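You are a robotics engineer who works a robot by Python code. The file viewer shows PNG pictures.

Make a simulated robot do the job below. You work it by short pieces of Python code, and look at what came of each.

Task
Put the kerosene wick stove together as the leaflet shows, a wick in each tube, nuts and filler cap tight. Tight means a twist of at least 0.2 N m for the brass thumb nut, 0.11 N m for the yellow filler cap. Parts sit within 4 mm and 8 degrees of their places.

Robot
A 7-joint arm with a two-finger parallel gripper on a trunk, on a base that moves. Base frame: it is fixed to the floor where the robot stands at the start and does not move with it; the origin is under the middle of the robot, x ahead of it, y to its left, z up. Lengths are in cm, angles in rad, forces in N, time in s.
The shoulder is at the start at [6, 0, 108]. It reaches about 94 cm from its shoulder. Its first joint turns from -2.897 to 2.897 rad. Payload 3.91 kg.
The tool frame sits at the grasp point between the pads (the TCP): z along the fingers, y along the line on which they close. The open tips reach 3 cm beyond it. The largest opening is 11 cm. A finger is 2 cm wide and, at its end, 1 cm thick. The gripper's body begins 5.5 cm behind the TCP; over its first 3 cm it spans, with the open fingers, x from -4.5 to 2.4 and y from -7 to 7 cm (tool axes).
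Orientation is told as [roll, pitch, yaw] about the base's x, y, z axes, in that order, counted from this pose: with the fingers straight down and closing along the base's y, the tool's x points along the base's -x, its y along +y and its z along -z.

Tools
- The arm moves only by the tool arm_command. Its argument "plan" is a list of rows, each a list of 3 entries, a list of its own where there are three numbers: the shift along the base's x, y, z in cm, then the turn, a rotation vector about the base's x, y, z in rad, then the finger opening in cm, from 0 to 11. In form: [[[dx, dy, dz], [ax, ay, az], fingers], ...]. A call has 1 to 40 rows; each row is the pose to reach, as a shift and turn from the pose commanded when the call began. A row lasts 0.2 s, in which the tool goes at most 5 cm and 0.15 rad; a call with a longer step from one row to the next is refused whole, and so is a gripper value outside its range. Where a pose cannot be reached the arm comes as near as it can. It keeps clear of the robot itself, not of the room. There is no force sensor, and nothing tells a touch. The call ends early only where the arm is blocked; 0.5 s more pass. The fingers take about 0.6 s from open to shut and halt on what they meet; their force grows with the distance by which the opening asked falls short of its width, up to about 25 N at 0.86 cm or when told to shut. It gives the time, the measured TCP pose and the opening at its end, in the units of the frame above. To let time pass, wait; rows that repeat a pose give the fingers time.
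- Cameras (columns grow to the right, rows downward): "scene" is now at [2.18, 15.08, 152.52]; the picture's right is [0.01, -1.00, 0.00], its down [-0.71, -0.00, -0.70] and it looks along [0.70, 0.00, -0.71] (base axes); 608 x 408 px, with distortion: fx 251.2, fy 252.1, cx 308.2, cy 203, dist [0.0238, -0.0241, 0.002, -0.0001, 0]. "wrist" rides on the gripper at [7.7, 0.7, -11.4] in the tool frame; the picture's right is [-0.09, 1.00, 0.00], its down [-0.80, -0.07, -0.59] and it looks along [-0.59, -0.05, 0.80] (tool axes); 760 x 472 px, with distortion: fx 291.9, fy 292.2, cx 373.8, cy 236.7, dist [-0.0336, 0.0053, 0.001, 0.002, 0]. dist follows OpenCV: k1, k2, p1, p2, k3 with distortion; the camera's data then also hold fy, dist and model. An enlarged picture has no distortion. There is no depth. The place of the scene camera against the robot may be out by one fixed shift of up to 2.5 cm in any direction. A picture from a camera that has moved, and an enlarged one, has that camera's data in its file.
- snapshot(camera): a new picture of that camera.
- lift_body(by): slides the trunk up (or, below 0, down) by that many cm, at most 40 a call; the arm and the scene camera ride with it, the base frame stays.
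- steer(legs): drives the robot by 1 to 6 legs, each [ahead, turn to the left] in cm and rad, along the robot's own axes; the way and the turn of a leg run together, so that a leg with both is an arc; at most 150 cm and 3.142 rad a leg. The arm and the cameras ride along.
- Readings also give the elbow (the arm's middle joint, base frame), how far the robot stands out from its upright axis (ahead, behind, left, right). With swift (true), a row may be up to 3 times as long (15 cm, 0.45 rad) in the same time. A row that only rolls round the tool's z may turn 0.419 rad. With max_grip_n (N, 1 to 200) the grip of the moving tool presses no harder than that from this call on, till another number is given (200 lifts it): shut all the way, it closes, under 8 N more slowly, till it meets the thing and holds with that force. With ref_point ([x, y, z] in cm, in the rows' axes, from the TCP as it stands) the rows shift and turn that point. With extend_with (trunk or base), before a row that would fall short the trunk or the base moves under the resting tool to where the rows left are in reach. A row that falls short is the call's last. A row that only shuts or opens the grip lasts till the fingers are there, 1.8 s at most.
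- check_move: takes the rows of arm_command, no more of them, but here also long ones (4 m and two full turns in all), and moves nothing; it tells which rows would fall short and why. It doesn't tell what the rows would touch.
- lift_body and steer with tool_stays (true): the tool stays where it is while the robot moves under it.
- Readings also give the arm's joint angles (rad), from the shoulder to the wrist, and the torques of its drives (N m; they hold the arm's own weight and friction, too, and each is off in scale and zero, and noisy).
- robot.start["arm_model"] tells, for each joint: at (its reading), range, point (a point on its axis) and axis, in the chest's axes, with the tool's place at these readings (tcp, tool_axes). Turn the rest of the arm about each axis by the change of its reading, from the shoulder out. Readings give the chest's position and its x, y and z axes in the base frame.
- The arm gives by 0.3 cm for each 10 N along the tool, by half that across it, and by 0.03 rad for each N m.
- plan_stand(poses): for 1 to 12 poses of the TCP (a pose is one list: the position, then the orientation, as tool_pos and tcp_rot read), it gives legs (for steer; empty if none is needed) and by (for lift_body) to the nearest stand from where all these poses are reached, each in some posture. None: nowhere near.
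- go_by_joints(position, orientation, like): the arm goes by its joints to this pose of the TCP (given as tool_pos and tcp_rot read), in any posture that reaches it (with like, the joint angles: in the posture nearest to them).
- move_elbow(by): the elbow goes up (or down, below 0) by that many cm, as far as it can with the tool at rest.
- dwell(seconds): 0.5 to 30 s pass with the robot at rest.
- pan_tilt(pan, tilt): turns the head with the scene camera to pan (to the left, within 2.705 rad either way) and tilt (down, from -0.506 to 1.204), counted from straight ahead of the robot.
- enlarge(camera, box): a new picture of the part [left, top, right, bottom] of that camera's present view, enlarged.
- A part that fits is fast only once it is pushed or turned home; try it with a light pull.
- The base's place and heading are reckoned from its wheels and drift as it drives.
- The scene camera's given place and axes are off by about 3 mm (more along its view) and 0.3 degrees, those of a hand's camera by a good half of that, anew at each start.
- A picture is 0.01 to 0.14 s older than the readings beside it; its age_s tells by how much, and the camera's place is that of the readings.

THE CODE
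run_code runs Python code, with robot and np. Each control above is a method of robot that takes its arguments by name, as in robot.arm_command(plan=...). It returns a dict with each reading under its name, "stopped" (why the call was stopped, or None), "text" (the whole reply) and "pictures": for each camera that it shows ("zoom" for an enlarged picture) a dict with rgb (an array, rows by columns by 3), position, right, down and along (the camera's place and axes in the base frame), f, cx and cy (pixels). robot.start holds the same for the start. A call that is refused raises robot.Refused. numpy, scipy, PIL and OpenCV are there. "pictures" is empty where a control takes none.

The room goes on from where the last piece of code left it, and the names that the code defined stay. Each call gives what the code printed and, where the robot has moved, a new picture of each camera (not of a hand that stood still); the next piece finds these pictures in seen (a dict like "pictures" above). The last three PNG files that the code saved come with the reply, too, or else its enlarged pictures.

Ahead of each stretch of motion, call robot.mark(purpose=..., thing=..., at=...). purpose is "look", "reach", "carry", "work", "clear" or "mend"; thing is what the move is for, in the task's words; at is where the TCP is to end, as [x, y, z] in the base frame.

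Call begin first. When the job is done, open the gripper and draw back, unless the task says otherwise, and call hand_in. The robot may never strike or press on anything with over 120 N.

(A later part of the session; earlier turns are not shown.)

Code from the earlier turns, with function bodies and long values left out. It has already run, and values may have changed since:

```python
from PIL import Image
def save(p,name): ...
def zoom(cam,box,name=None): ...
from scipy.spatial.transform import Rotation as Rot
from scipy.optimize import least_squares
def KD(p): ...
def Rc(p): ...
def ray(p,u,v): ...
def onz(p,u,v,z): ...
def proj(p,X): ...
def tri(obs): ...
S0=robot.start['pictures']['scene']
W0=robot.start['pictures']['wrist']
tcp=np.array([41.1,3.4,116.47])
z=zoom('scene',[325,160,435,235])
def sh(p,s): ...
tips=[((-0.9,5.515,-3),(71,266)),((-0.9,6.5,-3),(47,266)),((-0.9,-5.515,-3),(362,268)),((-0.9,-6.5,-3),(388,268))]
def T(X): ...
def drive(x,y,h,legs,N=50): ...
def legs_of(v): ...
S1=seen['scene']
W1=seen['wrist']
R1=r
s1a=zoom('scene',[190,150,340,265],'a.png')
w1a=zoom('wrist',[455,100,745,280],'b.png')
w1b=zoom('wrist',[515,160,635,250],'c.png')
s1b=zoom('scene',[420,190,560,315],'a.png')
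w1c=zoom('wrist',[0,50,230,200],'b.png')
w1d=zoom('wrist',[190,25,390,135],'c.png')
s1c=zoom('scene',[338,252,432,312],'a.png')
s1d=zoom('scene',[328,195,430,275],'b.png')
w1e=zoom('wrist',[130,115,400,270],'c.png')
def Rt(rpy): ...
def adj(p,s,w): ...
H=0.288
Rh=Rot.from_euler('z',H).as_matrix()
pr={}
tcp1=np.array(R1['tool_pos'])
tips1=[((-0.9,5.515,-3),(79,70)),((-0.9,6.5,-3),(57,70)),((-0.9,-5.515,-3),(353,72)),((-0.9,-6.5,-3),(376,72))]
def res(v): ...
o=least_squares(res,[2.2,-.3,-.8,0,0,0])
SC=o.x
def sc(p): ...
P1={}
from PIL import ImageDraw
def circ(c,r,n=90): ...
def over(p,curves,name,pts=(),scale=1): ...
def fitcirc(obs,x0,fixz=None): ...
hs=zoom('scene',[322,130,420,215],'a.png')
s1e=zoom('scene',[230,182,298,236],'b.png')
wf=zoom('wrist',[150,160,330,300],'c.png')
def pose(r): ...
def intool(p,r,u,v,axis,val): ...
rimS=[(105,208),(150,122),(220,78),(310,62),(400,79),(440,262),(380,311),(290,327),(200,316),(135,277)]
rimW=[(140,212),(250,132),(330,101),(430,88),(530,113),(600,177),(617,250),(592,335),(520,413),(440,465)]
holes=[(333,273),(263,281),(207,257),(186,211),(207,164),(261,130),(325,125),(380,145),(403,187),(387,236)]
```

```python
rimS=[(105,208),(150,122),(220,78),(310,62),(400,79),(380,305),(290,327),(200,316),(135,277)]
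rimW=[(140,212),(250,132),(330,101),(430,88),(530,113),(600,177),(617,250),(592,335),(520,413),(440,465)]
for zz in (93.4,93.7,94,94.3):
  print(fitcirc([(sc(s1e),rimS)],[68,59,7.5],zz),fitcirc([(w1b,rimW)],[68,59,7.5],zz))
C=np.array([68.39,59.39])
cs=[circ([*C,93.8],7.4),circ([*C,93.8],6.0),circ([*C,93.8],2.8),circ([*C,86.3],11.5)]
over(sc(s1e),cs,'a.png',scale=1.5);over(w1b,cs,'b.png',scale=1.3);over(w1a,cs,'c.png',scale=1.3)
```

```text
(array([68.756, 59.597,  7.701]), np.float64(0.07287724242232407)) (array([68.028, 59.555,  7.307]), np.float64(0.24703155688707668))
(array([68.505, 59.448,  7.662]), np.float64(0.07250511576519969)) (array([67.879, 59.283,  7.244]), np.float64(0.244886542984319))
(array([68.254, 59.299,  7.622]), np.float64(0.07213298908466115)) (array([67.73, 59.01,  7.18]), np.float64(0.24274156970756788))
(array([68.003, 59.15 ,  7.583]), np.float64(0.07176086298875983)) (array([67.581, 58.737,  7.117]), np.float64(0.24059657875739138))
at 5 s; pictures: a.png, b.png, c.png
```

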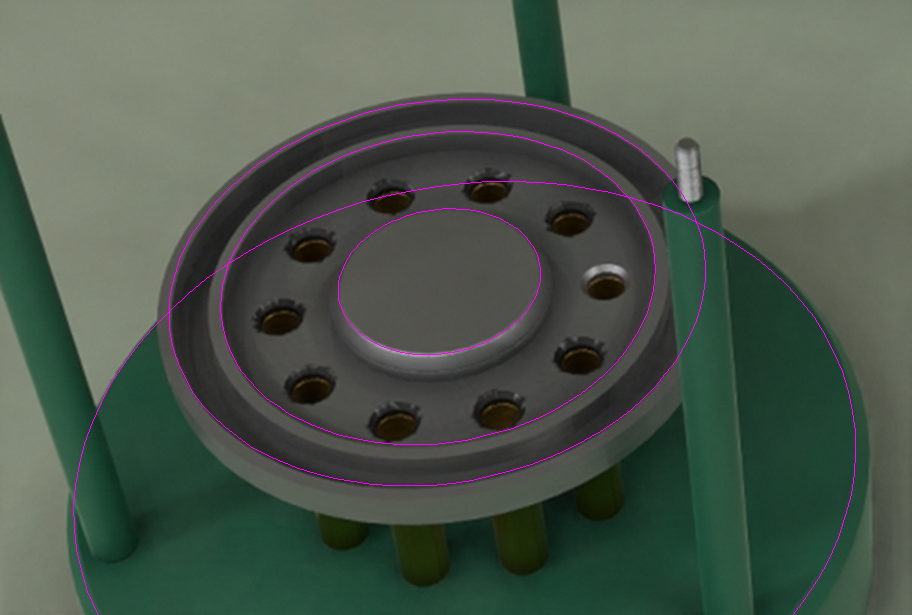

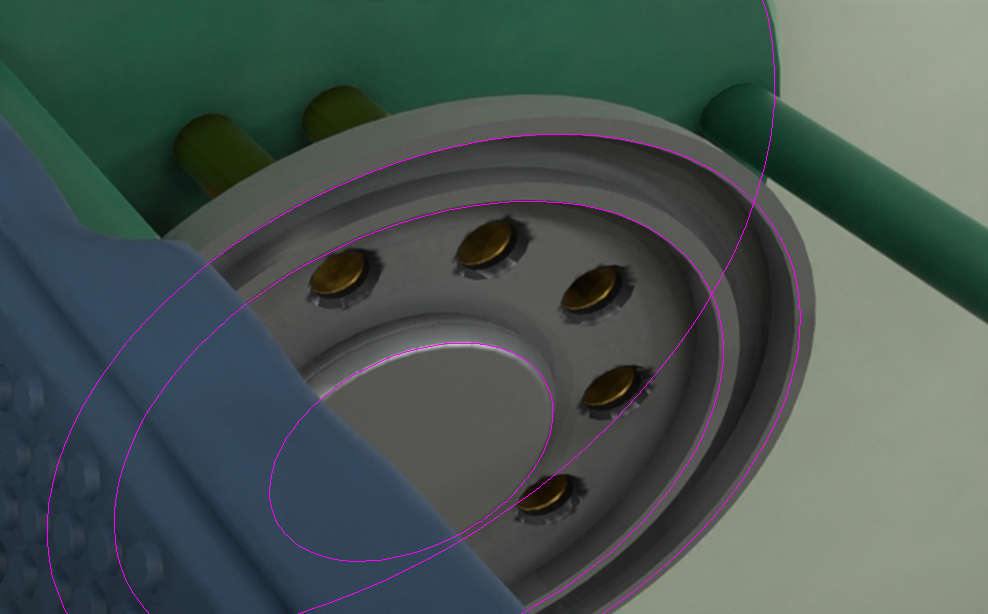

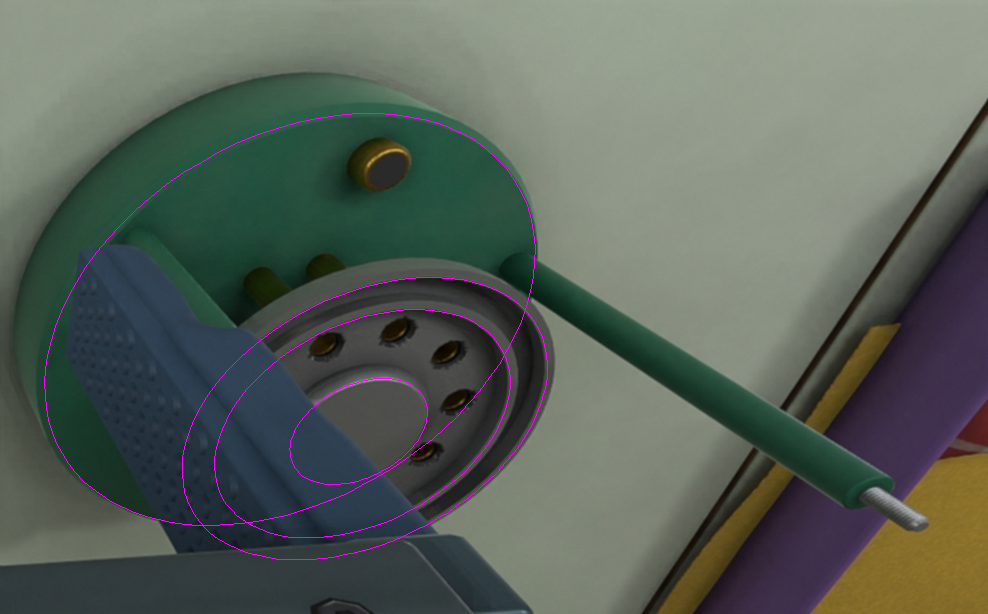

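```python
def boxpts(x,y,z,s=0.35):
    g=[np.linspace(a,b,max(2,int(np.ceil((b-a)/s))+1)) for a,b in (x,y,z)]
    G=np.array(np.meshgrid(*g,indexing='ij')).reshape(3,-1).T
    m=np.zeros(len(G),bool)
    for i,(a,b) in enumerate((x,y,z)): m|=np.isclose(G[:,i],a)|np.isclose(G[:,i],b)
    return G[m]
def handpts(gap):
    g=gap/2;F=[]
    for x,y,zz in [((-1.1,1.1),(g,g+1.0),(0,3)),((-1.25,1.25),(g,g+1.3),(-4.2,0)),((-1.3,1.3),(g,g+1.8),(-8.5,-4.2))]:
        b=boxpts(x,y,zz,0.25);F+=[b,b*[1,-1,1]]
    B=[boxpts((-4.5,2.4),(-6,6),(-8.5,-5.5),.5),boxpts((-4.5,3),(-6.2,6.2),(-12,-7.8),.5),boxpts((-4,4),(-4,4),(-26,-12),.8)]
    Cm=[boxpts((6,10),(-1.2,2.8),(-14.8,-9.8),.5),boxpts((3,8),(-.6,2),(-15.5,-12),.5)]
    return {'fing':np.vstack(F),'body':np.vstack(B),'cam':np.vstack(Cm)}
def dcyl(P,c,r,z0,z1):
    a=np.linalg.norm(P[:,:2]-np.array(c)[:2],axis=1)-r;b=np.maximum(z0-P[:,2],P[:,2]-z1)
    return np.where((a<0)&(b<0),np.maximum(a,b),np.hypot(np.maximum(a,0),np.maximum(b,0)))
def Rl(yaw,lean=0.): return Rot.from_euler('z',yaw).as_matrix()@Rot.from_euler('y',-lean).as_matrix()@np.diag([-1.,1,-1])
PA=np.radians([126.9,246.9,6.9]);POST=[C+10.5*np.array([np.cos(a),np.sin(a)]) for a in PA]
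def stove_obs(): return [('plate',C,7.78,92.4,93.9),('tank',C,12,81,86.3)]+[('post%d'%i,p,0.8,86,103.4) for i,p in enumerate(POST)]+[('stud%d'%i,p,0.35,103,105.5) for i,p in enumerate(POST)]
def clear(t,R,gap,obs,hp=None):
    hp=hp or handpts(gap);out={}
    for k,P in hp.items():
        Q=P@R.T+t
        for n,c,r_,z0,z1 in obs: out[k+'-'+n]=float(dcyl(Q,c,r_,z0,z1).min())
    return out
def worst(d,n=2): return [(k,round(v,2)) for k,v in sorted(d.items(),key=lambda x:x[1])[:n]]
NK=np.array([58.85,58.07]);y0=np.arctan2(*(C-NK)[::-1]);print(y0)
hp=handpts(3.8)
for lean in (20,25,30,35):
    for al in (-75,-65,-55,0,55,65,75):
        R=Rl(y0+np.radians(al),np.radians(lean));t=np.r_[NK,87.6]-2.5*R[:,2]
        print(lean,al,worst(clear(t,R,3.8,[o for o in stove_obs() if o[0]!='tank'],hp)))
```

```text
0.1374917967573531
20 -75 [('fing-plate', -0.74), ('body-post0', -0.24)]
20 -65 [('fing-plate', -0.53), ('body-plate', 0.97)]
20 -55 [('fing-plate', -0.13), ('body-plate', 1.39)]
20 0 [('fing-plate', 2.3), ('body-plate', 2.72)]
20 55 [('fing-plate', -0.13), ('body-plate', 1.39)]
20 65 [('fing-plate', -0.53), ('body-post1', 0.64)]
20 75 [('fing-plate', -0.74), ('body-post1', -0.59)]
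25 -75 [('fing-plate', -0.66), ('body-post0', -0.24)]
25 -65 [('fing-plate', -0.23), ('body-plate', 0.93)]
25 -55 [('fing-plate', 0.14), ('body-plate', 1.45)]
25 0 [('fing-plate', 2.62), ('body-plate', 3.08)]
25 55 [('fing-plate', 0.14), ('body-plate', 1.45)]
25 65 [('fing-plate', -0.23), ('body-post1', 0.64)]
25 75 [('fing-plate', -0.66), ('body-post1', -0.59)]
30 -75 [('fing-plate', -0.4), ('body-post0', -0.24)]
30 -65 [('fing-plate', -0.0), ('body-plate', 0.95)]
30 -55 [('fing-plate', 0.48), ('body-plate', 1.53)]
30 0 [('fing-plate', 2.91), ('body-plate', 3.48)]
30 55 [('fing-plate', 0.48), ('body-plate', 1.53)]
30 65 [('fing-plate', -0.0), ('body-post1', 0.64)]
30 75 [('body-post1', -0.59), ('fing-plate', -0.4)]
35 -75 [('body-post0', -0.24), ('fing-plate', -0.19)]
35 -65 [('fing-plate', 0.29), ('body-plate', 0.98)]
35 -55 [('fing-plate', 0.82), ('body-plate', 1.67)]
35 0 [('fing-plate', 3.16), ('body-plate', 3.95)]
35 55 [('fing-plate', 0.82), ('body-post1', 1.63)]
35 65 [('fing-plate', 0.29), ('body-post1', 0.64)]
35 75 [('body-post1', -0.58), ('fing-plate', -0.19)]
at 5 s; pictures: none, as the robot has not moved
```

```python
from scipy.spatial.transform import Slerp
from scipy.ndimage import gaussian_filter1d
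ST={'r':R1,'t':np.array(R1['tool_pos'],float),'R':Rt(R1['tcp_rot']),'g':11.0}
LOG=[]
def mkrows(wps,t0,R0,g0,blend=0.12,ease=True):
    # wps: (pos,R,gap,speed cm per row,turn per row); returns absolute samples
    ts=[0.];Ps=[t0];Rs=[R0];Gs=[g0]
    for w in wps:
        p=np.array(w[0],float);R=Rs[-1] if w[1] is None else w[1];g=Gs[-1] if w[2] is None else w[2]
        v=w[3] if len(w)>3 else 4.0; om=w[4] if len(w)>4 else 0.125
        d=max(np.linalg.norm(p-Ps[-1])/v,Rot.from_matrix(R@Rs[-1].T).magnitude()/om,abs(g-Gs[-1])/3.,1e-3)
        ts.append(ts[-1]+d);Ps.append(p);Rs.append(R);Gs.append(g)
    ts=np.array(ts);Tt=ts[-1];sig=blend/0.2;pad=2.2*sig if ease else 0
    n=max(1,int(np.ceil(Tt+2*pad-1e-6)))
    u=np.linspace(-pad-4*sig,Tt+pad+4*sig,2000);uc=np.clip(u,0,Tt)
    P=np.array([np.interp(uc,ts,np.array(Ps)[:,i]) for i in range(3)]).T
    Q=Slerp(ts,Rot.from_matrix(np.array(Rs)))(uc).as_quat()
    for i in range(1,len(Q)):
        if Q[i]@Q[i-1]<0: Q[i]*=-1
    if ease:
        k=sig/(u[1]-u[0]);P=gaussian_filter1d(P,k,axis=0,mode='nearest');Q=gaussian_filter1d(Q,k,axis=0,mode='nearest')
    out=[]
    for s in np.linspace(-pad,Tt+pad,n+1)[1:]:
        i=int(np.argmin(abs(u-s)));out.append((P[i],Rot.from_quat(Q[i]).as_matrix(),float(np.interp(s,ts,Gs))))
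    out[-1]=(Ps[-1],Rs[-1],Gs[-1]);return out
def torows(samples):
    return [[[float(x) for x in p-ST['t']],[float(x) for x in Rot.from_matrix(R@ST['R'].T).as_rotvec()],float(np.clip(g,0,11))] for p,R,g in samples]
def show(r):
    t,R=pose(r)
    print('t',r['clock'],'tcp',t,'rot',r['tcp_rot'],'gap',r['finger_gap'],'| err',t-ST['t'],Rot.from_matrix(R@ST['R'].T).as_rotvec(),'stop',r['stopped'])
    print('   q',r['joint angles'],'tau',r['joint torques'],'chest z',r['chest position'][2])
def run(samples,quiet=False,**kw):
    for i in range(0,len(samples),40):
        part=samples[i:i+40]
        r=robot.arm_command(plan=torows(part),**kw)
        ST['t'],ST['R'],ST['g']=part[-1];ST['r']=r;LOG.append({k:v for k,v in r.items() if k!='pictures'})
        if r['stopped']: print(r['text']);break
    if not quiet: show(r)
    return r
def plan(wps,**kw): return mkrows(wps,ST['t'],ST['R'],ST['g'],**kw)
def go(wps,blend=0.12,ease=True,**kw): return run(plan(wps,blend=blend,ease=ease),**kw)
def chk(wps):
    rows=torows([(np.array(w[0],float),w[1],5) for w in wps]);r=robot.check_move(plan=rows);print(r['text']);return r
def mark(pu,th_,at): robot.mark(purpose=pu,thing=th_,at=[float(round(x,2)) for x in at])
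LEAN=np.radians(30)
CAP=np.array([69.6,-27.3,82.2]);Rp=Rl(0.0,LEAN)
hov=CAP-2.5*Rp[:,2]-7*Rp[:,2]+[0,0,2]
def neckpose(al,z=87.6,d=2.5):
    R=Rl(y0+np.radians(al),LEAN);return np.r_[NK,z]-d*R[:,2],R
chk([(hov,Rp),(CAP-2.5*Rp[:,2],Rp),([58,-10,102],Rp),([50,45,102],neckpose(52)[1]),neckpose(52),neckpose(0),neckpose(-52)])
s=plan([([60,-6,108],Rl(0.08,LEAN*.7),6.5),(hov,Rp,5.0)],blend=0.25);print(len(s),hov)
```

```text
would fall short: row 4, 5, 6, 7 (row 4: joint 4 at its end (1 is at the shoulder); short by 41.4 cm and 0.768 rad; another posture of the arm reaches the last pose; with extend_with the robot looks for a place from which the rows are in reach)
22 [ 64.85  -27.3    92.427]
at 5 s; pictures: scene, wrist
```

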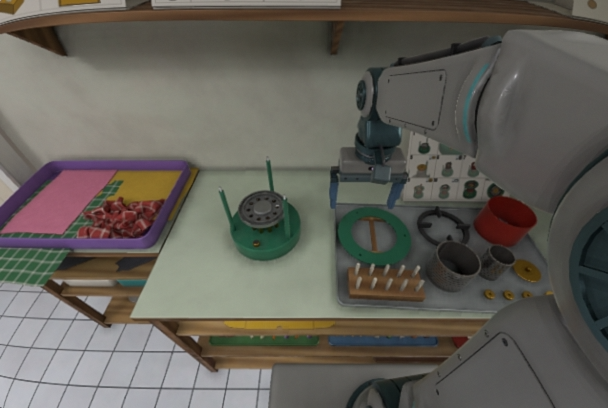

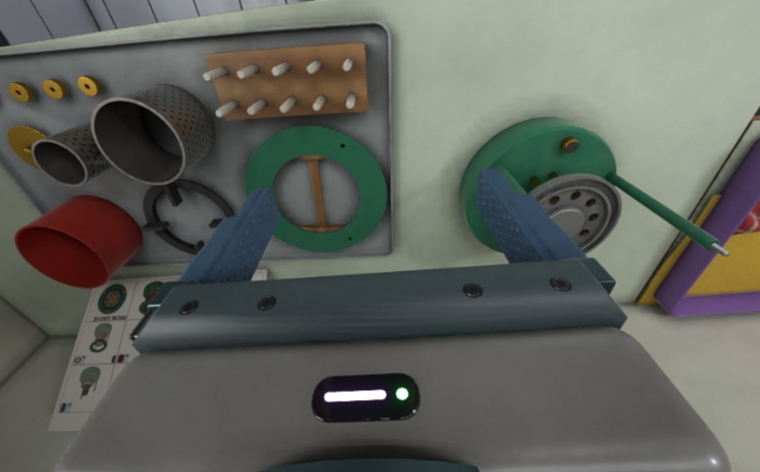

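```python
chk([([64,-3,108],Rl(0.08,LEAN*.7)),(hov,Rp),(CAP-2.5*Rp[:,2],Rp),([69,-20,99],Rp),([70,5,101],Rl(.3,LEAN)),([66,28,101],Rl(.7,LEAN)),([53,48,97],neckpose(52)[1]),neckpose(52),neckpose(0),neckpose(-52)])
mark('reach','yellow filler cap',CAP-2.5*Rp[:,2])
r=go([([64,-3,108],Rl(0.08,LEAN*.7),6.5),(hov,Rp,5.0)],blend=0.25)
```

```text
every row is in reach
t 10.0 tcp [ 64.95 -27.35  92.38] rot [0.003, -0.521, 0.003] gap 5.05 | err [ 0.1   -0.05  -0.047] [0.003 0.003 0.004] stop None
   q [0.981, 0.735, -0.4, 1.752, 1.176, 0.754, -1.888] tau [-0.17, -16.64, -1.56, -4.16, 0.39, 0.16, 0.09] chest z 107.81
at 10 s; pictures: scene, wrist
```

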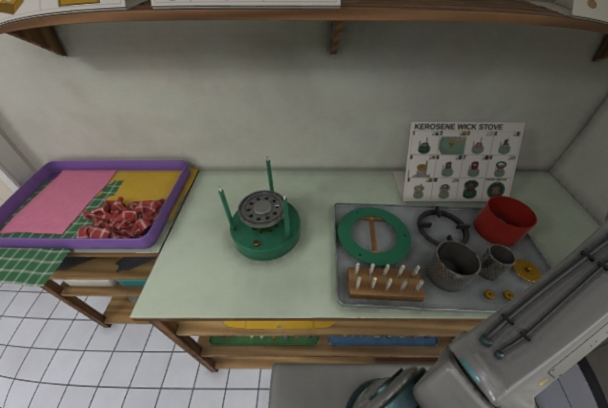

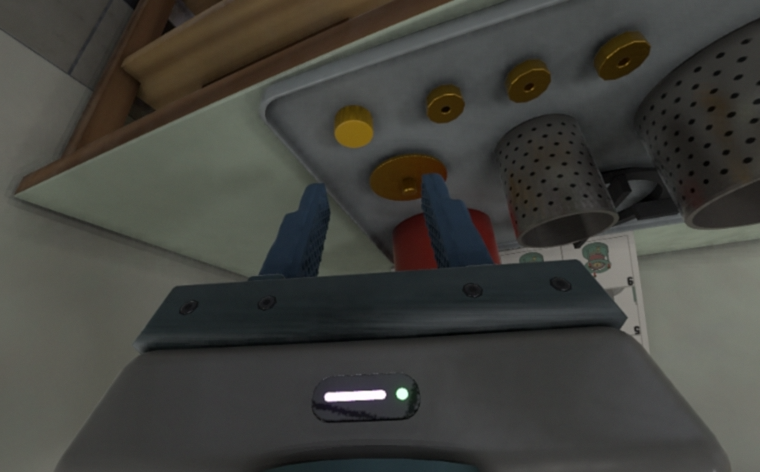

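```python
S2=seen['scene'];W2=seen['wrist'];R2=r
p=zoom('scene',[402,115,530,205],'a.png')
p=zoom('scene',[462,128,526,180],'b.png')
p=zoom('scene',[458,165,518,205],'c.png')
```

```text
at 10 s; pictures: a.png, b.png, c.png
```

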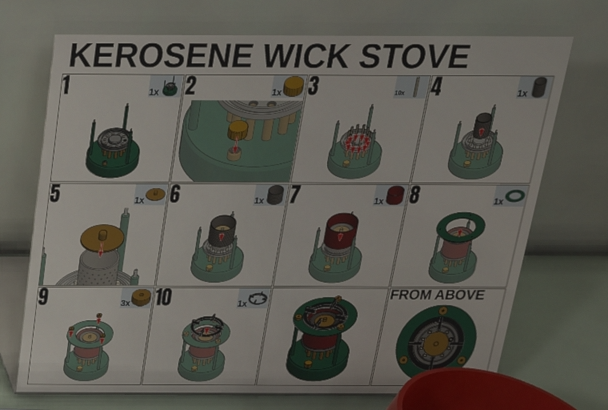

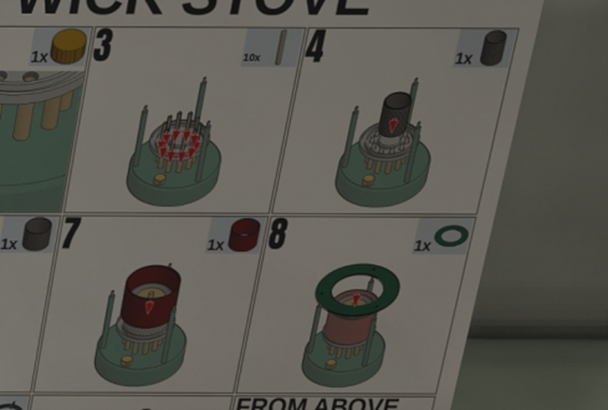

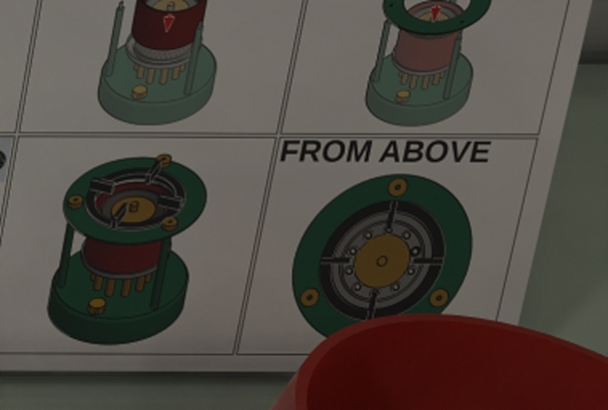

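```python
w2a=zoom('wrist',[310,75,480,210],'a.png')
w2b=zoom('wrist',[480,20,680,140],'b.png')
s2a=zoom('scene',[470,240,555,310],'c.png')
```

```text
at 10 s; pictures: a.png, b.png, c.png
```

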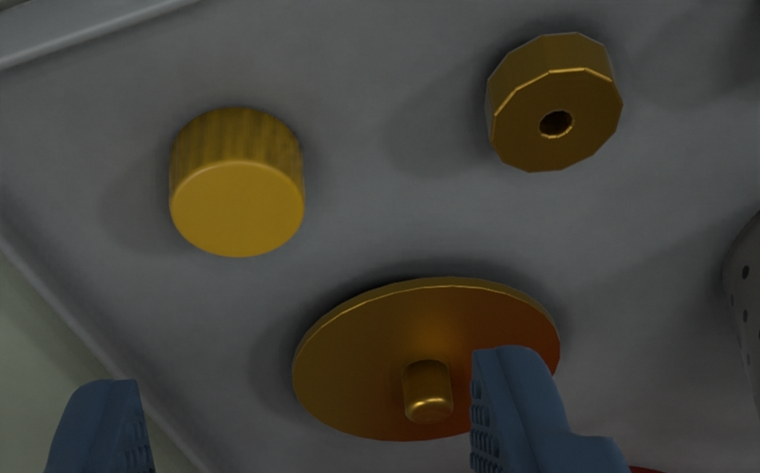

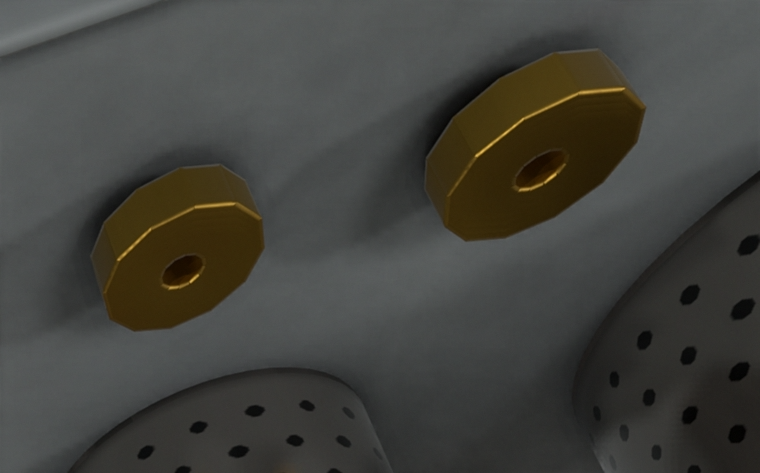

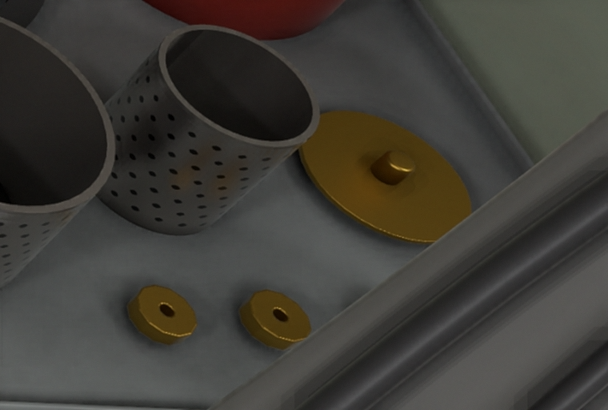

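```python
CAL={'scene':np.zeros(6),'wrist':np.zeros(6)}
def kind(p): return 'wrist' if p['rgb'].shape[1]==760 or p['rgb'].shape[0] in (472,473) else 'scene'
def cc(p,cal=None):
    v=(cal or CAL)[kind(p)];q=dict(p);M=Rc(p);q['position']=np.array(p['position'],float)+M@v[:3]
    M2=M@Rot.from_rotvec(v[3:]).as_matrix();q['right'],q['down'],q['along']=M2.T;return q
OBS={k:[a,b] for k,(a,b) in pr.items() if k not in('h0','h1','h2','h3','h4')}
for i,(a,b) in enumerate(zip([0,1,2,3,4],[(266,213),(379,190),(460,226),(475,301),(425,383)])): OBS['h%d'%i]=[(s1e,*holes[a]),(w1b,*b)]
OBS['n0']+=[(w2b,540,170),(s2a,167,310)];OBS['n1']+=[(w2b,182,271),(s2a,280,314)];OBS['n2']+=[(w2a,556,124)]
OBS['knob']+=[(w2a,430,411),(s2a,402,160)]
TIPS=[(wf,R1,(489,100),1,-1),(wf,R1,(519,191),-1,-1),(w2a,R2,(135,379),1,-1),(w2a,R2,(473,349),1,1),
      (hs,R1,(132,379),1,1),(hs,R1,(389,381),1,-1)]
def perr(p,X,u,v):
    # angular error in units of 1.2 zoomed px
    return (proj(p,X)[0]-[u,v])/np.hypot(1.0,p['f']*0.0012)
def bundle(verbose=True):
    keys=list(OBS);X0=np.array([tri([(cc(p),u,v) for p,u,v in OBS[k]])[0] for k in keys])
    def f(x):
        cal={'scene':x[:6],'wrist':x[6:12]};xt,zt=x[12:14];X=x[14:].reshape(-1,3);e=[];memo={}
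        def g(p):
            if id(p) not in memo: memo[id(p)]=cc(p,cal)
            return memo[id(p)]
        for k,Xk in zip(keys,X):
            for p,u,v in OBS[k]: e+=list(perr(g(p),Xk,u,v))
        for p,r_,uv,sx,sy in TIPS:
            t,R=pose(r_);e+=list(perr(g(p),t+R@[sx*xt,sy*r_['finger_gap']/2,zt],*uv)/2)
        return np.r_[e,x[:3]/1.5,x[3:6]/.005,x[6:9]/[.17,.17,.25],x[9:12]/.003,(xt-.9)/.1,(zt-3)/.05]
    o=least_squares(f,np.r_[CAL['scene'],CAL['wrist'],.9,3,X0.ravel()],loss='soft_l1')
    CAL['scene']=o.x[:6];CAL['wrist']=o.x[6:12];PT=dict(zip(keys,o.x[14:].reshape(-1,3)))
    cov=np.linalg.inv(o.jac.T@o.jac);sd=np.sqrt(np.diag(cov))
    print('scene',o.x[:6],'\nwrist',o.x[6:12],'sd',sd[6:12],'tip',o.x[12:14],'rms',np.sqrt(np.mean(o.fun**2)))
    if verbose:
        for i,k in enumerate(keys): print(k,PT[k],sd[14+3*i:17+3*i],np.round([np.linalg.norm(perr(cc(p),PT[k],u,v)) for p,u,v in OBS[k]],1))
        print(o.fun[-14-4*0-2*len(TIPS):-14])
    return PT
PT=bundle()
```

```text
scene [ 0.846 -1.196  1.726 -0.006  0.    -0.002] 
wrist [-0.282 -0.16   0.528 -0.003  0.003  0.001] sd [0.051 0.082 0.141 0.004 0.003 0.002] tip [0.956 2.98 ] rms 0.5331849190188885
w0 [55.887 25.663 88.147] [0.156 0.079 0.362] [0.1 0.1]
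w1 [56.945 21.554 88.147] [0.157 0.094 0.352] [0.3 0.2]
w2 [57.923 17.456 88.312] [0.157 0.116 0.338] [0.6 0.3]
w3 [58.989 13.361 88.226] [0.159 0.137 0.326] [0.6 0.3]
w4 [59.932  9.312 88.4  ] [0.158 0.152 0.302] [0.1 0.1]
w5 [59.83  26.725 88.429] [0.182 0.08  0.4  ] [0.2 0.1]
w6 [60.893 22.637 88.381] [0.185 0.093 0.391] [0. 0.]
w7 [61.956 18.542 88.347] [0.187 0.116 0.378] [0.1 0. ]
w8 [62.952 14.494 88.416] [0.187 0.139 0.359] [0.2 0.1]
w9 [64.015 10.386 88.397] [0.186 0.16  0.338] [0.2 0.1]
rh0 [67.458 26.331 82.189] [0.318 0.104 0.609] [0. 0.]
rh1 [85.246 30.214 82.334] [1.206 0.137 1.467] [0.2 0.1]
n0 [ 65.857 -11.36   81.825] [0.146 0.098 0.129] [0.9 0.1 0.1 0.3]
n1 [ 67.217 -16.674  81.826] [0.153 0.084 0.135] [0.3 0.5 0.1 0.4]
n2 [ 68.571 -21.979  81.848] [0.168 0.069 0.146] [0.9 0.2 0.2]
neck [59.215 58.32  87.086] [0.23  0.355 0.513] [0.5 0.3]
postL [ 62.391  68.068 104.781] [0.2   0.413 0.298] [0.3 0.1]
b0 [61.343 29.273 83.171] [0.221 0.094 0.49 ] [0.6 0.3]
b1 [53.145 27.242 83.359] [0.165 0.085 0.397] [0.3 0.1]
b2 [58.478  6.844 83.022] [0.168 0.164 0.323] [0.2 0.1]
knob [ 77.873 -24.237  82.675] [0.189 0.08  0.143] [0.7 0.3 0.6 1. ]
h0 [65.461 56.452 92.314] [0.257 0.323 0.438] [0.1 0.1]
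h1 [64.266 59.051 92.256] [0.246 0.345 0.433] [0.1 0.1]
h2 [64.802 61.837 92.271] [0.256 0.379 0.438] [0.2 0.1]
h3 [66.868 63.806 92.257] [0.282 0.414 0.452] [0.2 0.1]
h4 [69.647 64.173 92.28 ] [0.317 0.435 0.469] [0.1 0. ]
[-0.304 -3.918  0.767 -0.487 -0.2    0.239 -0.797  1.09  -0.465 -0.128 -1.04  -0.126]
at 10 s; pictures: none, as the robot has not moved
```

```python
for p,r_,uv,sx,sy in TIPS[:4]: print(uv,intool(p,r_,*uv,1,sy*r_['finger_gap']/2),intool(p,r_,*uv,2,3),intool(cc(p),r_,*uv,2,3))
t,R=pose(R2);print(R.T@(W2['position']-t),R.T@Rc(W2));t,R=pose(R1);print(R.T@(W1['position']-t),R.T@Rc(W1))
print([ (p['f'],p['cx'],p['cy']) for p in (wf,w2a)])
w2f=zoom('wrist',[290,160,470,285],'a.png')
```

```text
(489, 100) [ 0.742 -5.515  2.92 ] [ 0.704 -5.55   3.   ] [ 0.739 -5.57   3.   ]
(519, 191) [-1.042 -5.515  2.92 ] [-1.09 -5.55  3.  ] [-0.994 -5.57   3.   ]
(135, 379) [ 0.644 -2.525  3.6  ] [ 0.924 -2.388  3.   ] [ 0.957 -2.518  3.   ]
(473, 349) [2.155 2.525 0.441] [0.967 2.878 3.   ] [0.997 2.564 3.   ]
[  7.648   0.891 -11.397] [[-0.087 -0.803 -0.59 ]
 [ 0.996 -0.071 -0.051]
 [-0.001 -0.592  0.806]]
[  7.54    0.761 -11.488] [[-0.087 -0.802 -0.591]
 [ 0.996 -0.07  -0.051]
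 [-0.    -0.593  0.805]]
[(963.0, 831.4, 259.8), (1005.1, 306.7, 564.3)]
at 10 s; pictures: a.png
```

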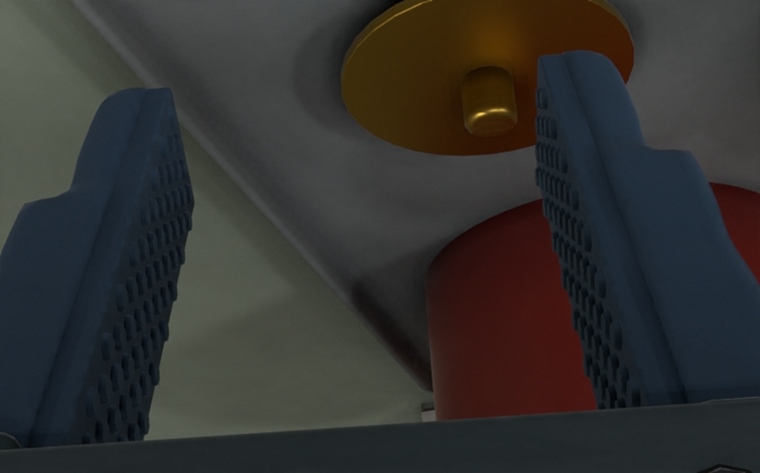

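```python
for p in (S0,S1,S2): print(p['position'],p['right'],p['along'])
for r_ in (robot.start,R1,R2): print(r_['chest position'],r_['robot x, y, heading'],r_['trunk travel left (down, up)'],r_['head pan, tilt'])
for i in range(3):
    q=robot.snapshot(camera='wrist');print({k:v for k,v in q.items() if k not in('pictures','text')});print(q['pictures']['wrist']['position'],q['pictures']['wrist']['along'])
print(R2.keys(), R2['pictures'].keys())
```

```text
[  2.18  15.08 152.52] [ 0.006 -1.     0.   ] [ 0.7    0.004 -0.715]
[ 17.73  29.8  152.52] [ 0.289 -0.957  0.   ] [ 0.67   0.202 -0.714]
[ 17.76  29.76 152.47] [ 0.289 -0.957 -0.   ] [ 0.67   0.202 -0.715]
[-0.07, -0.1, 108.01] [0.32, 0.2, 0.004] [-52.5, 8.5] [0.007, 0.796]
[19.8, 14.71, 107.86] [19.86, 15.01, 0.288] [-52.5, 8.5] [0.007, 0.796]
[19.82, 14.68, 107.81] [19.86, 15.01, 0.288] [-52.5, 8.5] [0.007, 0.796]
{'stopped': None, 'taken': ''}
[ 52.64 -26.53  98.46] [ 0.913 -0.046 -0.405]
{'stopped': None, 'taken': ''}
[ 52.64 -26.53  98.46] [ 0.913 -0.046 -0.405]
{'stopped': None, 'taken': ''}
[ 52.64 -26.53  98.46] [ 0.913 -0.046 -0.405]
dict_keys(['stopped', 'text', 'clock', 'tool_pos', 'tcp_rot', 'finger_gap', 'joint angles', 'joint torques', 'elbow', "joints allow a turn about the tool's z of", 'trunk travel left (down, up)', 'robot x, y, heading', 'stands out', 'chest position', 'chest axes', 'head pan, tilt', 'pictures']) dict_keys([])
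at 10 s; pictures: none, as the robot has not moved
```

```python
MOUNTS=[]
def addmount(r_,p):
    t,R=pose(r_);MOUNTS.append((R.T@(np.array(p['position'])-t),R.T@Rc(p)))
addmount(robot.start,W0);addmount(R1,W1);addmount(R2,W2)
def mount():
    return np.mean([m[0] for m in MOUNTS],0),Rot.from_matrix([m[1] for m in MOUNTS]).mean().as_matrix()
def camtool(p):
    m,M=mount();R=Rc(p)@M.T;return np.array(p['position'])-R@m,R
VIEW={}
def vid(p): return (kind(p),)+tuple(np.round(p['position'],2))
def cc(p,cal=None,view=None,useview=True):
    v=(cal or CAL)[kind(p)].copy()
    if useview: v=v+(VIEW if view is None else view).get(vid(p),0)
    q=dict(p);M=Rc(p);q['position']=np.array(p['position'],float)+M@v[:3]
    M2=M@Rot.from_rotvec(v[3:]).as_matrix();q['right'],q['down'],q['along']=M2.T;return q
TIPS=[(wf,R1,(489,100),1,-1),(wf,R1,(519,191),-1,-1),(w2a,R2,(135,379),1,-1),(w2a,R2,(473,349),1,1),(w2f,R2,(171,88),1,-1),(w2f,R2,(539,57),1,1),(w2f,R2,(194,203),-1,-1),(w2f,R2,(535,175),-1,1),
      (hs,R1,(132,379),1,1),(hs,R1,(389,381),1,-1)]
w1g=None
def fproj(p,X):
    x=(X-p['position'])@Rc(p)
    if 'dist' in p: return proj(p,X)[0]
    return np.array([p['f']*x[0]/x[2]+p['cx'],p['f']*x[1]/x[2]+p['cy']])
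def perr(p,X,u,v): return (fproj(p,X)-[u,v])/np.hypot(1.0,p['f']*0.0008)
def bundle(verbose=True,keys=None):
    keys=keys or list(OBS);X0=np.array([tri([(cc(p),u,v) for p,u,v in OBS[k]])[0] for k in keys])
    vs=sorted({vid(p) for k in keys for p,_,_ in OBS[k]});nv_=len(vs);n0=15+6*nv_
    CT=[camtool(p) if kind(p)=='wrist' else pose(r_) for p,r_,*_ in TIPS]
    def f(x):
        cal={'scene':x[:6],'wrist':x[6:12]};xt,zt,et=x[12:15];V=x[15:n0].reshape(-1,6);view=dict(zip(vs,V));X=x[n0:].reshape(-1,3);e=[];memo={}
        def g(p):
            if id(p) not in memo: memo[id(p)]=cc(p,cal,view)
            return memo[id(p)]
        for k,Xk in zip(keys,X):
            for p,u,v in OBS[k]: e+=list(perr(g(p),Xk,u,v))
        for (p,r_,uv,sx,sy),(t,R) in zip(TIPS,CT):
            e+=list(perr(cc(p,cal,useview=False),t+R@[sx*xt,sy*(r_['finger_gap']/2+et),zt],*uv)/2.5)
        return np.r_[e,x[:3]/1.5,x[3:6]/.005,x[6:9]/[.15,.15,.25],x[9:12]/.003,(xt-.9)/.1,(zt-3)/.05,(et-.05)/.07,(V/[.05,.05,.05,.001,.001,.001]).ravel()]
    o=least_squares(f,np.r_[CAL['scene'],CAL['wrist'],.9,3,.05,np.zeros(6*nv_),X0.ravel()],loss='soft_l1',x_scale='jac')
    CAL['scene']=o.x[:6];CAL['wrist']=o.x[6:12];VIEW.update(dict(zip(vs,o.x[15:n0].reshape(-1,6))));PT=dict(zip(keys,o.x[n0:].reshape(-1,3)))
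    sd=np.sqrt(np.diag(np.linalg.inv(o.jac.T@o.jac)))
    print('scene',o.x[:3],o.x[3:6]*1e3,'\nwrist',o.x[6:9],o.x[9:12]*1e3,'sd',sd[6:9],sd[9:12]*1e3,'tip',o.x[12:15],'rms',np.sqrt(np.mean(o.fun**2)))
    if verbose:
        for i,k in enumerate(keys): print(k,PT[k],sd[n0+3*i:n0+3+3*i],np.round([np.linalg.norm(perr(cc(p),PT[k],u,v)) for p,u,v in OBS[k]],1))
        print('tips',o.fun[-15-6*nv_-2*len(TIPS):-15-6*nv_])
    return PT
PT=bundle()
captop=[(170,205),(185,176),(237,160),(290,177),(304,205),(285,241),(237,257),(190,241)]
capbot=[(173,143),(195,117),(237,107),(278,118),(299,143)]
for zz in (82.2,82.4,82.6): print(zz,fitcirc([(cc(w2a),captop)],[69.6,-27.3,1.5],zz))
for zz in (80.6,80.8,81): print(zz,fitcirc([(cc(w2a),capbot)],[69.6,-27.3,1.5],zz))
```

```text
scene [ 0.76  -1.253  1.266] [-5.879 -0.979 -0.436] 
wrist [-0.255 -0.134  0.136] [-1.838  3.956  3.004] sd [0.046 0.07  0.161] [3.334 2.58  2.03 ] tip [0.942 2.991 0.073] rms 0.36647138202782775
w0 [55.624 25.743 88.4  ] [0.151 0.079 0.319] [0.2 0.1]
w1 [56.678 21.629 88.395] [0.152 0.087 0.311] [0.3 0.2]
w2 [57.653 17.527 88.553] [0.152 0.102 0.3  ] [0.7 0.4]
w3 [58.715 13.426 88.459] [0.154 0.119 0.29 ] [0.7 0.4]
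w4 [59.656  9.37  88.625] [0.154 0.13  0.271] [0. 0.]
w5 [59.571 26.801 88.686] [0.169 0.08  0.344] [0.3 0.2]
w6 [60.63  22.71  88.635] [0.171 0.087 0.336] [0.1 0. ]
w7 [61.688 18.61  88.596] [0.173 0.101 0.325] [0.1 0.1]
w8 [62.68  14.558 88.657] [0.174 0.118 0.311] [0.2 0.1]
w9 [63.741 10.445 88.628] [0.174 0.134 0.293] [0.2 0.1]
rh0 [67.186 26.415 82.466] [0.276 0.1   0.517] [0. 0.]
rh1 [84.9   30.281 82.707] [1.015 0.133 1.243] [0.3 0.3]
n0 [ 65.525 -11.271  82.021] [0.156 0.094 0.141] [0.6 0.3 0.1 0.4]
n1 [ 66.887 -16.594  82.008] [0.162 0.084 0.145] [0.2 0.4 0.1 0.3]
n2 [ 68.242 -21.91   82.02 ] [0.175 0.074 0.153] [0.6 0.1 0.1]
neck [58.994 58.461 87.376] [0.213 0.322 0.46 ] [0.6 0.3]
postL [ 62.215  68.209 105.107] [0.194 0.377 0.284] [0.5 0.2]
b0 [61.081 29.361 83.431] [0.198 0.095 0.416] [0.8 0.5]
b1 [52.873 27.336 83.615] [0.158 0.086 0.349] [0.4 0.2]
b2 [58.19   6.914 83.244] [0.162 0.141 0.288] [0.4 0.2]
knob [ 77.55  -24.173  82.837] [0.196 0.085 0.153] [1.2 0.3 0.6 0.6]
h0 [65.261 56.578 92.594] [0.229 0.286 0.384] [0.1 0.1]
h1 [64.066 59.184 92.542] [0.222 0.306 0.382] [0.1 0.1]
h2 [64.606 61.976 92.561] [0.23  0.336 0.389] [0.2 0.1]
h3 [66.68  63.949 92.547] [0.251 0.366 0.401] [0.3 0.1]
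h4 [69.466 64.317 92.565] [0.28  0.383 0.414] [0.1 0.1]
tips [-0.52  -0.895  0.162  0.985  0.322  0.013 -0.297  0.698 -0.153 -0.077 -0.392  0.108 -0.081 -0.781  0.421 -0.364 -0.25   0.076 -0.495 -0.066]
82.2 (array([ 69.677, -28.667,   1.465]), np.float64(0.025996481124145543))
82.4 (array([ 69.465, -28.644,   1.447]), np.float64(0.025673266077226975))
82.6 (array([ 69.254, -28.621,   1.429]), np.float64(0.025350051003333096))
80.6 (array([ 69.805, -28.666,   1.49 ]), np.float64(0.011910559973896895))
80.8 (array([ 69.611, -28.645,   1.473]), np.float64(0.011775873370406975))
81 (array([ 69.418, -28.624,   1.457]), np.float64(0.011641185495655515))
at 10 s; pictures: none, as the robot has not moved
```

```python
ntop=[(494,116),(515,88),(550,72),(586,69),(612,81),(623,104),(615,130),(592,154),(561,168),(529,172),(504,163),(491,141)]
print(fitcirc([(cc(w2a),ntop)],[68,-22,1.5],82.02))
def vert(p,top,bot,zt):
    X=onz(p,*top,zt);o=least_squares(lambda zz:fproj(p,np.r_[X[:2],zz])-bot,[zt-1]);return X,o.x[0],o.fun
for a,b in zip(ntop[:5],[(488,82),(507,53),(540,36),(578,33),(605,44)]): print(vert(cc(w2a),a,b,82.02))
print(np.degrees([np.arctan2(*(onz(cc(w2a),*a,82.02)-PT['n2'])[1::-1]) for a in ntop]))
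# cap seen at the start, relative to the nuts
z0=cc(z);A=np.array([onz(z0,*uv,82.02)[:2] for uv in [(291,310),(365,295),(438,280)]]);B=np.array([PT[k][:2] for k in('n0','n1','n2')])
print(A,B)
for zz in (82.3,82.6): print(zz,onz(z0,525,262,zz)[:2]-A[2]+B[2])
```

```text
(array([ 68.215, -21.934,   1.321]), np.float64(0.02911016114939735))
(array([ 67.893, -23.211,  82.02 ]), np.float64(81.06561096261417), array([ 0.147, -0.025]))
(array([ 67.252, -22.866,  82.02 ]), np.float64(81.04433633963052), array([ 1.433, -0.266]))
(array([ 66.953, -22.229,  82.02 ]), np.float64(81.01583238739428), array([ 2.431, -0.503]))
(array([ 66.962, -21.538,  82.02 ]), np.float64(81.03060535155174), array([-0.191,  0.043]))
(array([ 67.302, -20.971,  82.02 ]), np.float64(81.00551374980603), array([-1.803,  0.434]))
[-105.052 -136.02  -166.095  163.799  135.04   105.344   76.429   44.876   13.674  -17.008  -45.75   -77.211]
[[ 65.272 -10.842]
 [ 66.666 -16.151]
 [ 68.088 -21.499]] [[ 65.525 -11.271]
 [ 66.887 -16.594]
 [ 68.242 -21.91 ]]
82.3 [ 69.726 -28.264]
82.6 [ 69.445 -28.083]
at 10 s; pictures: none, as the robot has not moved
```

```python
def snap(cam='wrist'): return robot.snapshot(camera=cam)['pictures'][cam]
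print(camtool(W2)[0],pose(R2)[0],ST['t'],VIEW[vid(W2)])
CAPT=np.array([69.42,-28.63,82.45])
g_t=CAPT+[-1.05,0,1.9]
off=np.array([0.07,0,-0.03])
mark('reach','yellow filler cap',g_t)
r=go([(g_t-off-2.5*Rp[:,2]+[0,0,.5],Rp,4.6,3.0),(g_t-off,Rp,4.6,1.3)])
W3=snap();R3=r;addmount(r,W3);print(camtool(W3)[0],MOUNTS[-1][0])
w3a=zoom('wrist',[290,130,470,260])
over(cc(w3a),[circ(CAPT,1.45),circ(CAPT-[0,0,1.45],1.45)],'a.png')
```

```text
[ 64.943 -27.284  92.287] [ 64.95 -27.35  92.38] [ 64.85  -27.3    92.427] [-0.009  0.014 -0.007 -0.    -0.    -0.   ]
t 11.8 tcp [ 68.29 -28.65  84.31] rot [0.003, -0.521, 0.003] gap 4.64 | err [-0.01 -0.02 -0.07] [0.003 0.003 0.004] stop None
   q [1.016, 0.932, -0.314, 1.62, 1.272, 0.681, -1.948] tau [0.58, -18.0, -1.29, -3.94, 0.57, 0.16, -0.03] chest z 107.81
[ 68.304 -28.593  84.366] [  7.57    0.901 -11.513]
at 12 s; pictures: scene, wrist, a.png
```

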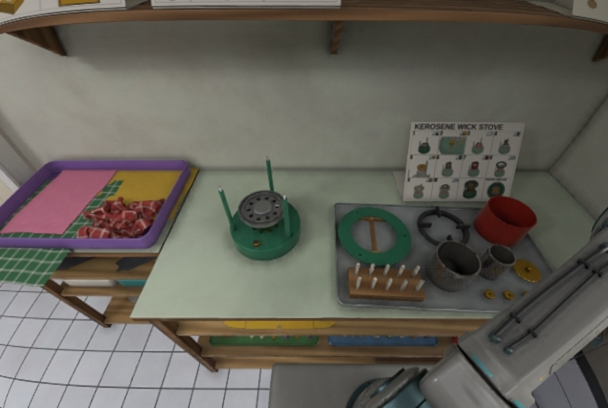

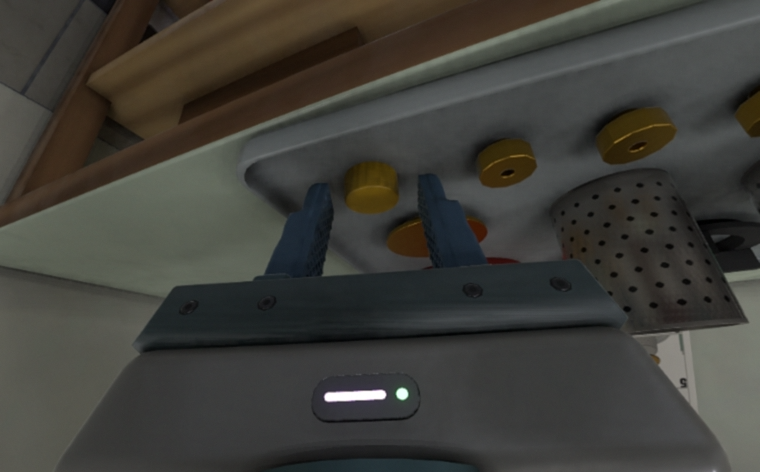

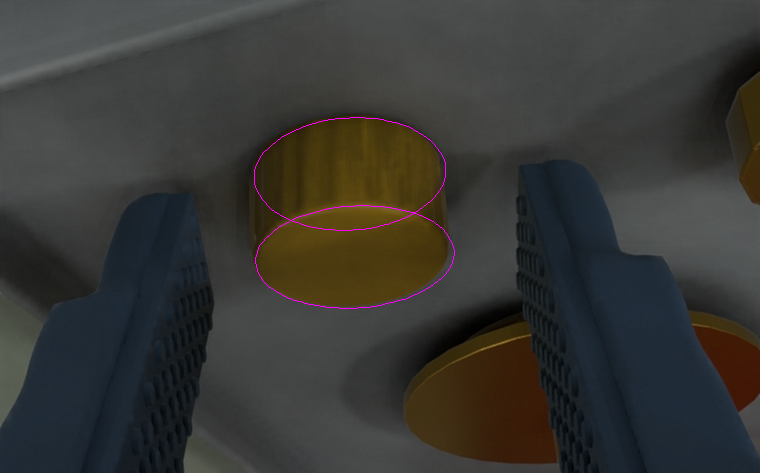

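```python
def grip(g,n=None,rep=1,quiet=False):
    kw={} if n is None else {'max_grip_n':n}
    return run([(ST['t'],ST['R'],g)]*rep,quiet=quiet,**kw)
w3b=zoom('wrist',[460,90,690,200])
r=grip(0,12)
w3c=zoom('wrist',[290,130,470,260],'a.png');R3c=r
NK=PT['neck'][:2].copy();C=np.array([68.55,59.55]);y0=0.13
def cappose(al,ztop):
    Rz=Rot.from_euler('z',y0+np.radians(al)).as_matrix();return np.r_[NK,ztop]+Rz@[-1.05,0,1.9],Rl(y0+np.radians(al),LEAN)
t1,Rn=cappose(50,92.3);t1=t1+np.array([-3.2,-1.6,0])
POST=[C+10.5*np.array([np.cos(a),np.sin(a)]) for a in PA]
wps=[(ST['t']+[-1,0.5,8],Rp,0,3),([67,-18,100],Rl(0.1,LEAN),0),([69,5,101],Rl(.3,LEAN),0),([63,28,101],Rl(.7,LEAN),0),([53.5,46,99],Rn,0),(t1,Rn,0,3)]
s=plan(wps,blend=0.2);print(len(s))
hp=handpts(2.9)
print([worst(clear(p,R,2.9,stove_obs(),hp),1)[0] for p,R,g in s[-14:]])
chk(wps)
```

```text
t 13.5 tcp [ 68.31 -28.63  84.3 ] rot [-0.005, -0.521, 0.006] gap 2.92 | err [ 0.01  0.   -0.08] [-0.004  0.003  0.004] stop None
   q [1.018, 0.93, -0.311, 1.623, 1.279, 0.672, -1.96] tau [0.74, -17.74, -1.15, -3.71, 0.32, 0.23, 0.09] chest z 107.81
31
[('body-post1', 23.28), ('body-post1', 19.84), ('body-post1', 16.83), ('fing-post1', 14.18), ('fing-post1', 11.54), ('fing-post1', 9.81), ('fing-post1', 8.07), ('fing-post1', 6.73), ('body-post1', 5.28), ('body-post1', 3.65), ('body-post1', 3.38), ('fing-plate', 2.93), ('fing-plate', 2.62), ('fing-plate', 2.56)]
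every row is in reach
at 13 s; pictures: scene, wrist, a.png
```

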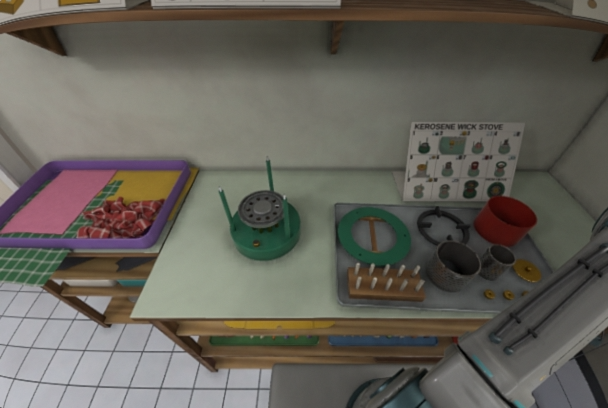

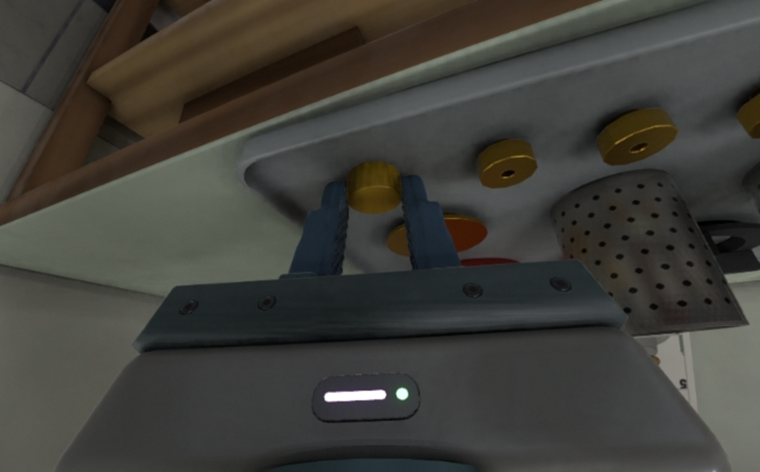

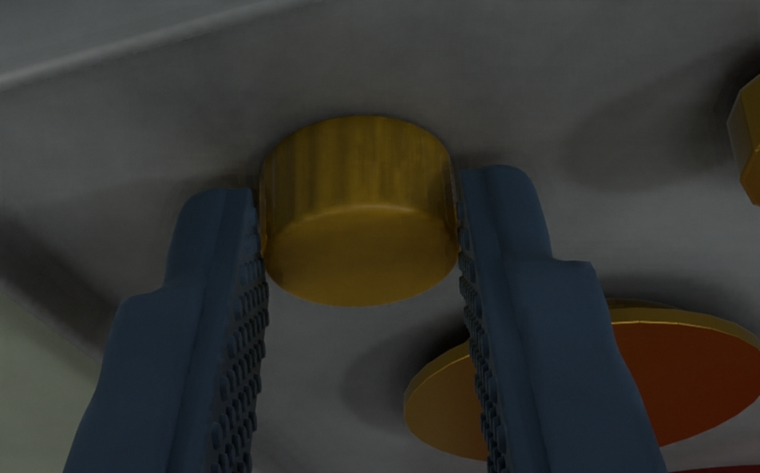

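```python
mark('carry','yellow filler cap',cappose(50,88)[0])
r=run(s)
W4=snap();R4=r;addmount(r,W4);print(camtool(W4)[0],MOUNTS[-1][0])
w4a=zoom('wrist',[270,60,490,230],'a.png')
w4b=zoom('wrist',[290,130,470,260],'b.png')
```

```text
t 20.0 tcp [55.27 55.98 94.14] rot [0.002, -0.521, 1.005] gap 2.9 | err [ 0.041  0.004 -0.06 ] [-0.001  0.003  0.003] stop None
   q [-0.093, 0.51, 0.623, 2.217, 1.403, -0.218, -1.602] tau [0.28, -11.36, 2.29, -3.67, -0.35, -0.05, 0.11] chest z 107.88
[55.308 56.019 94.046] [  7.632   0.852 -11.319]
at 20 s; pictures: scene, wrist, a.png, b.png
```

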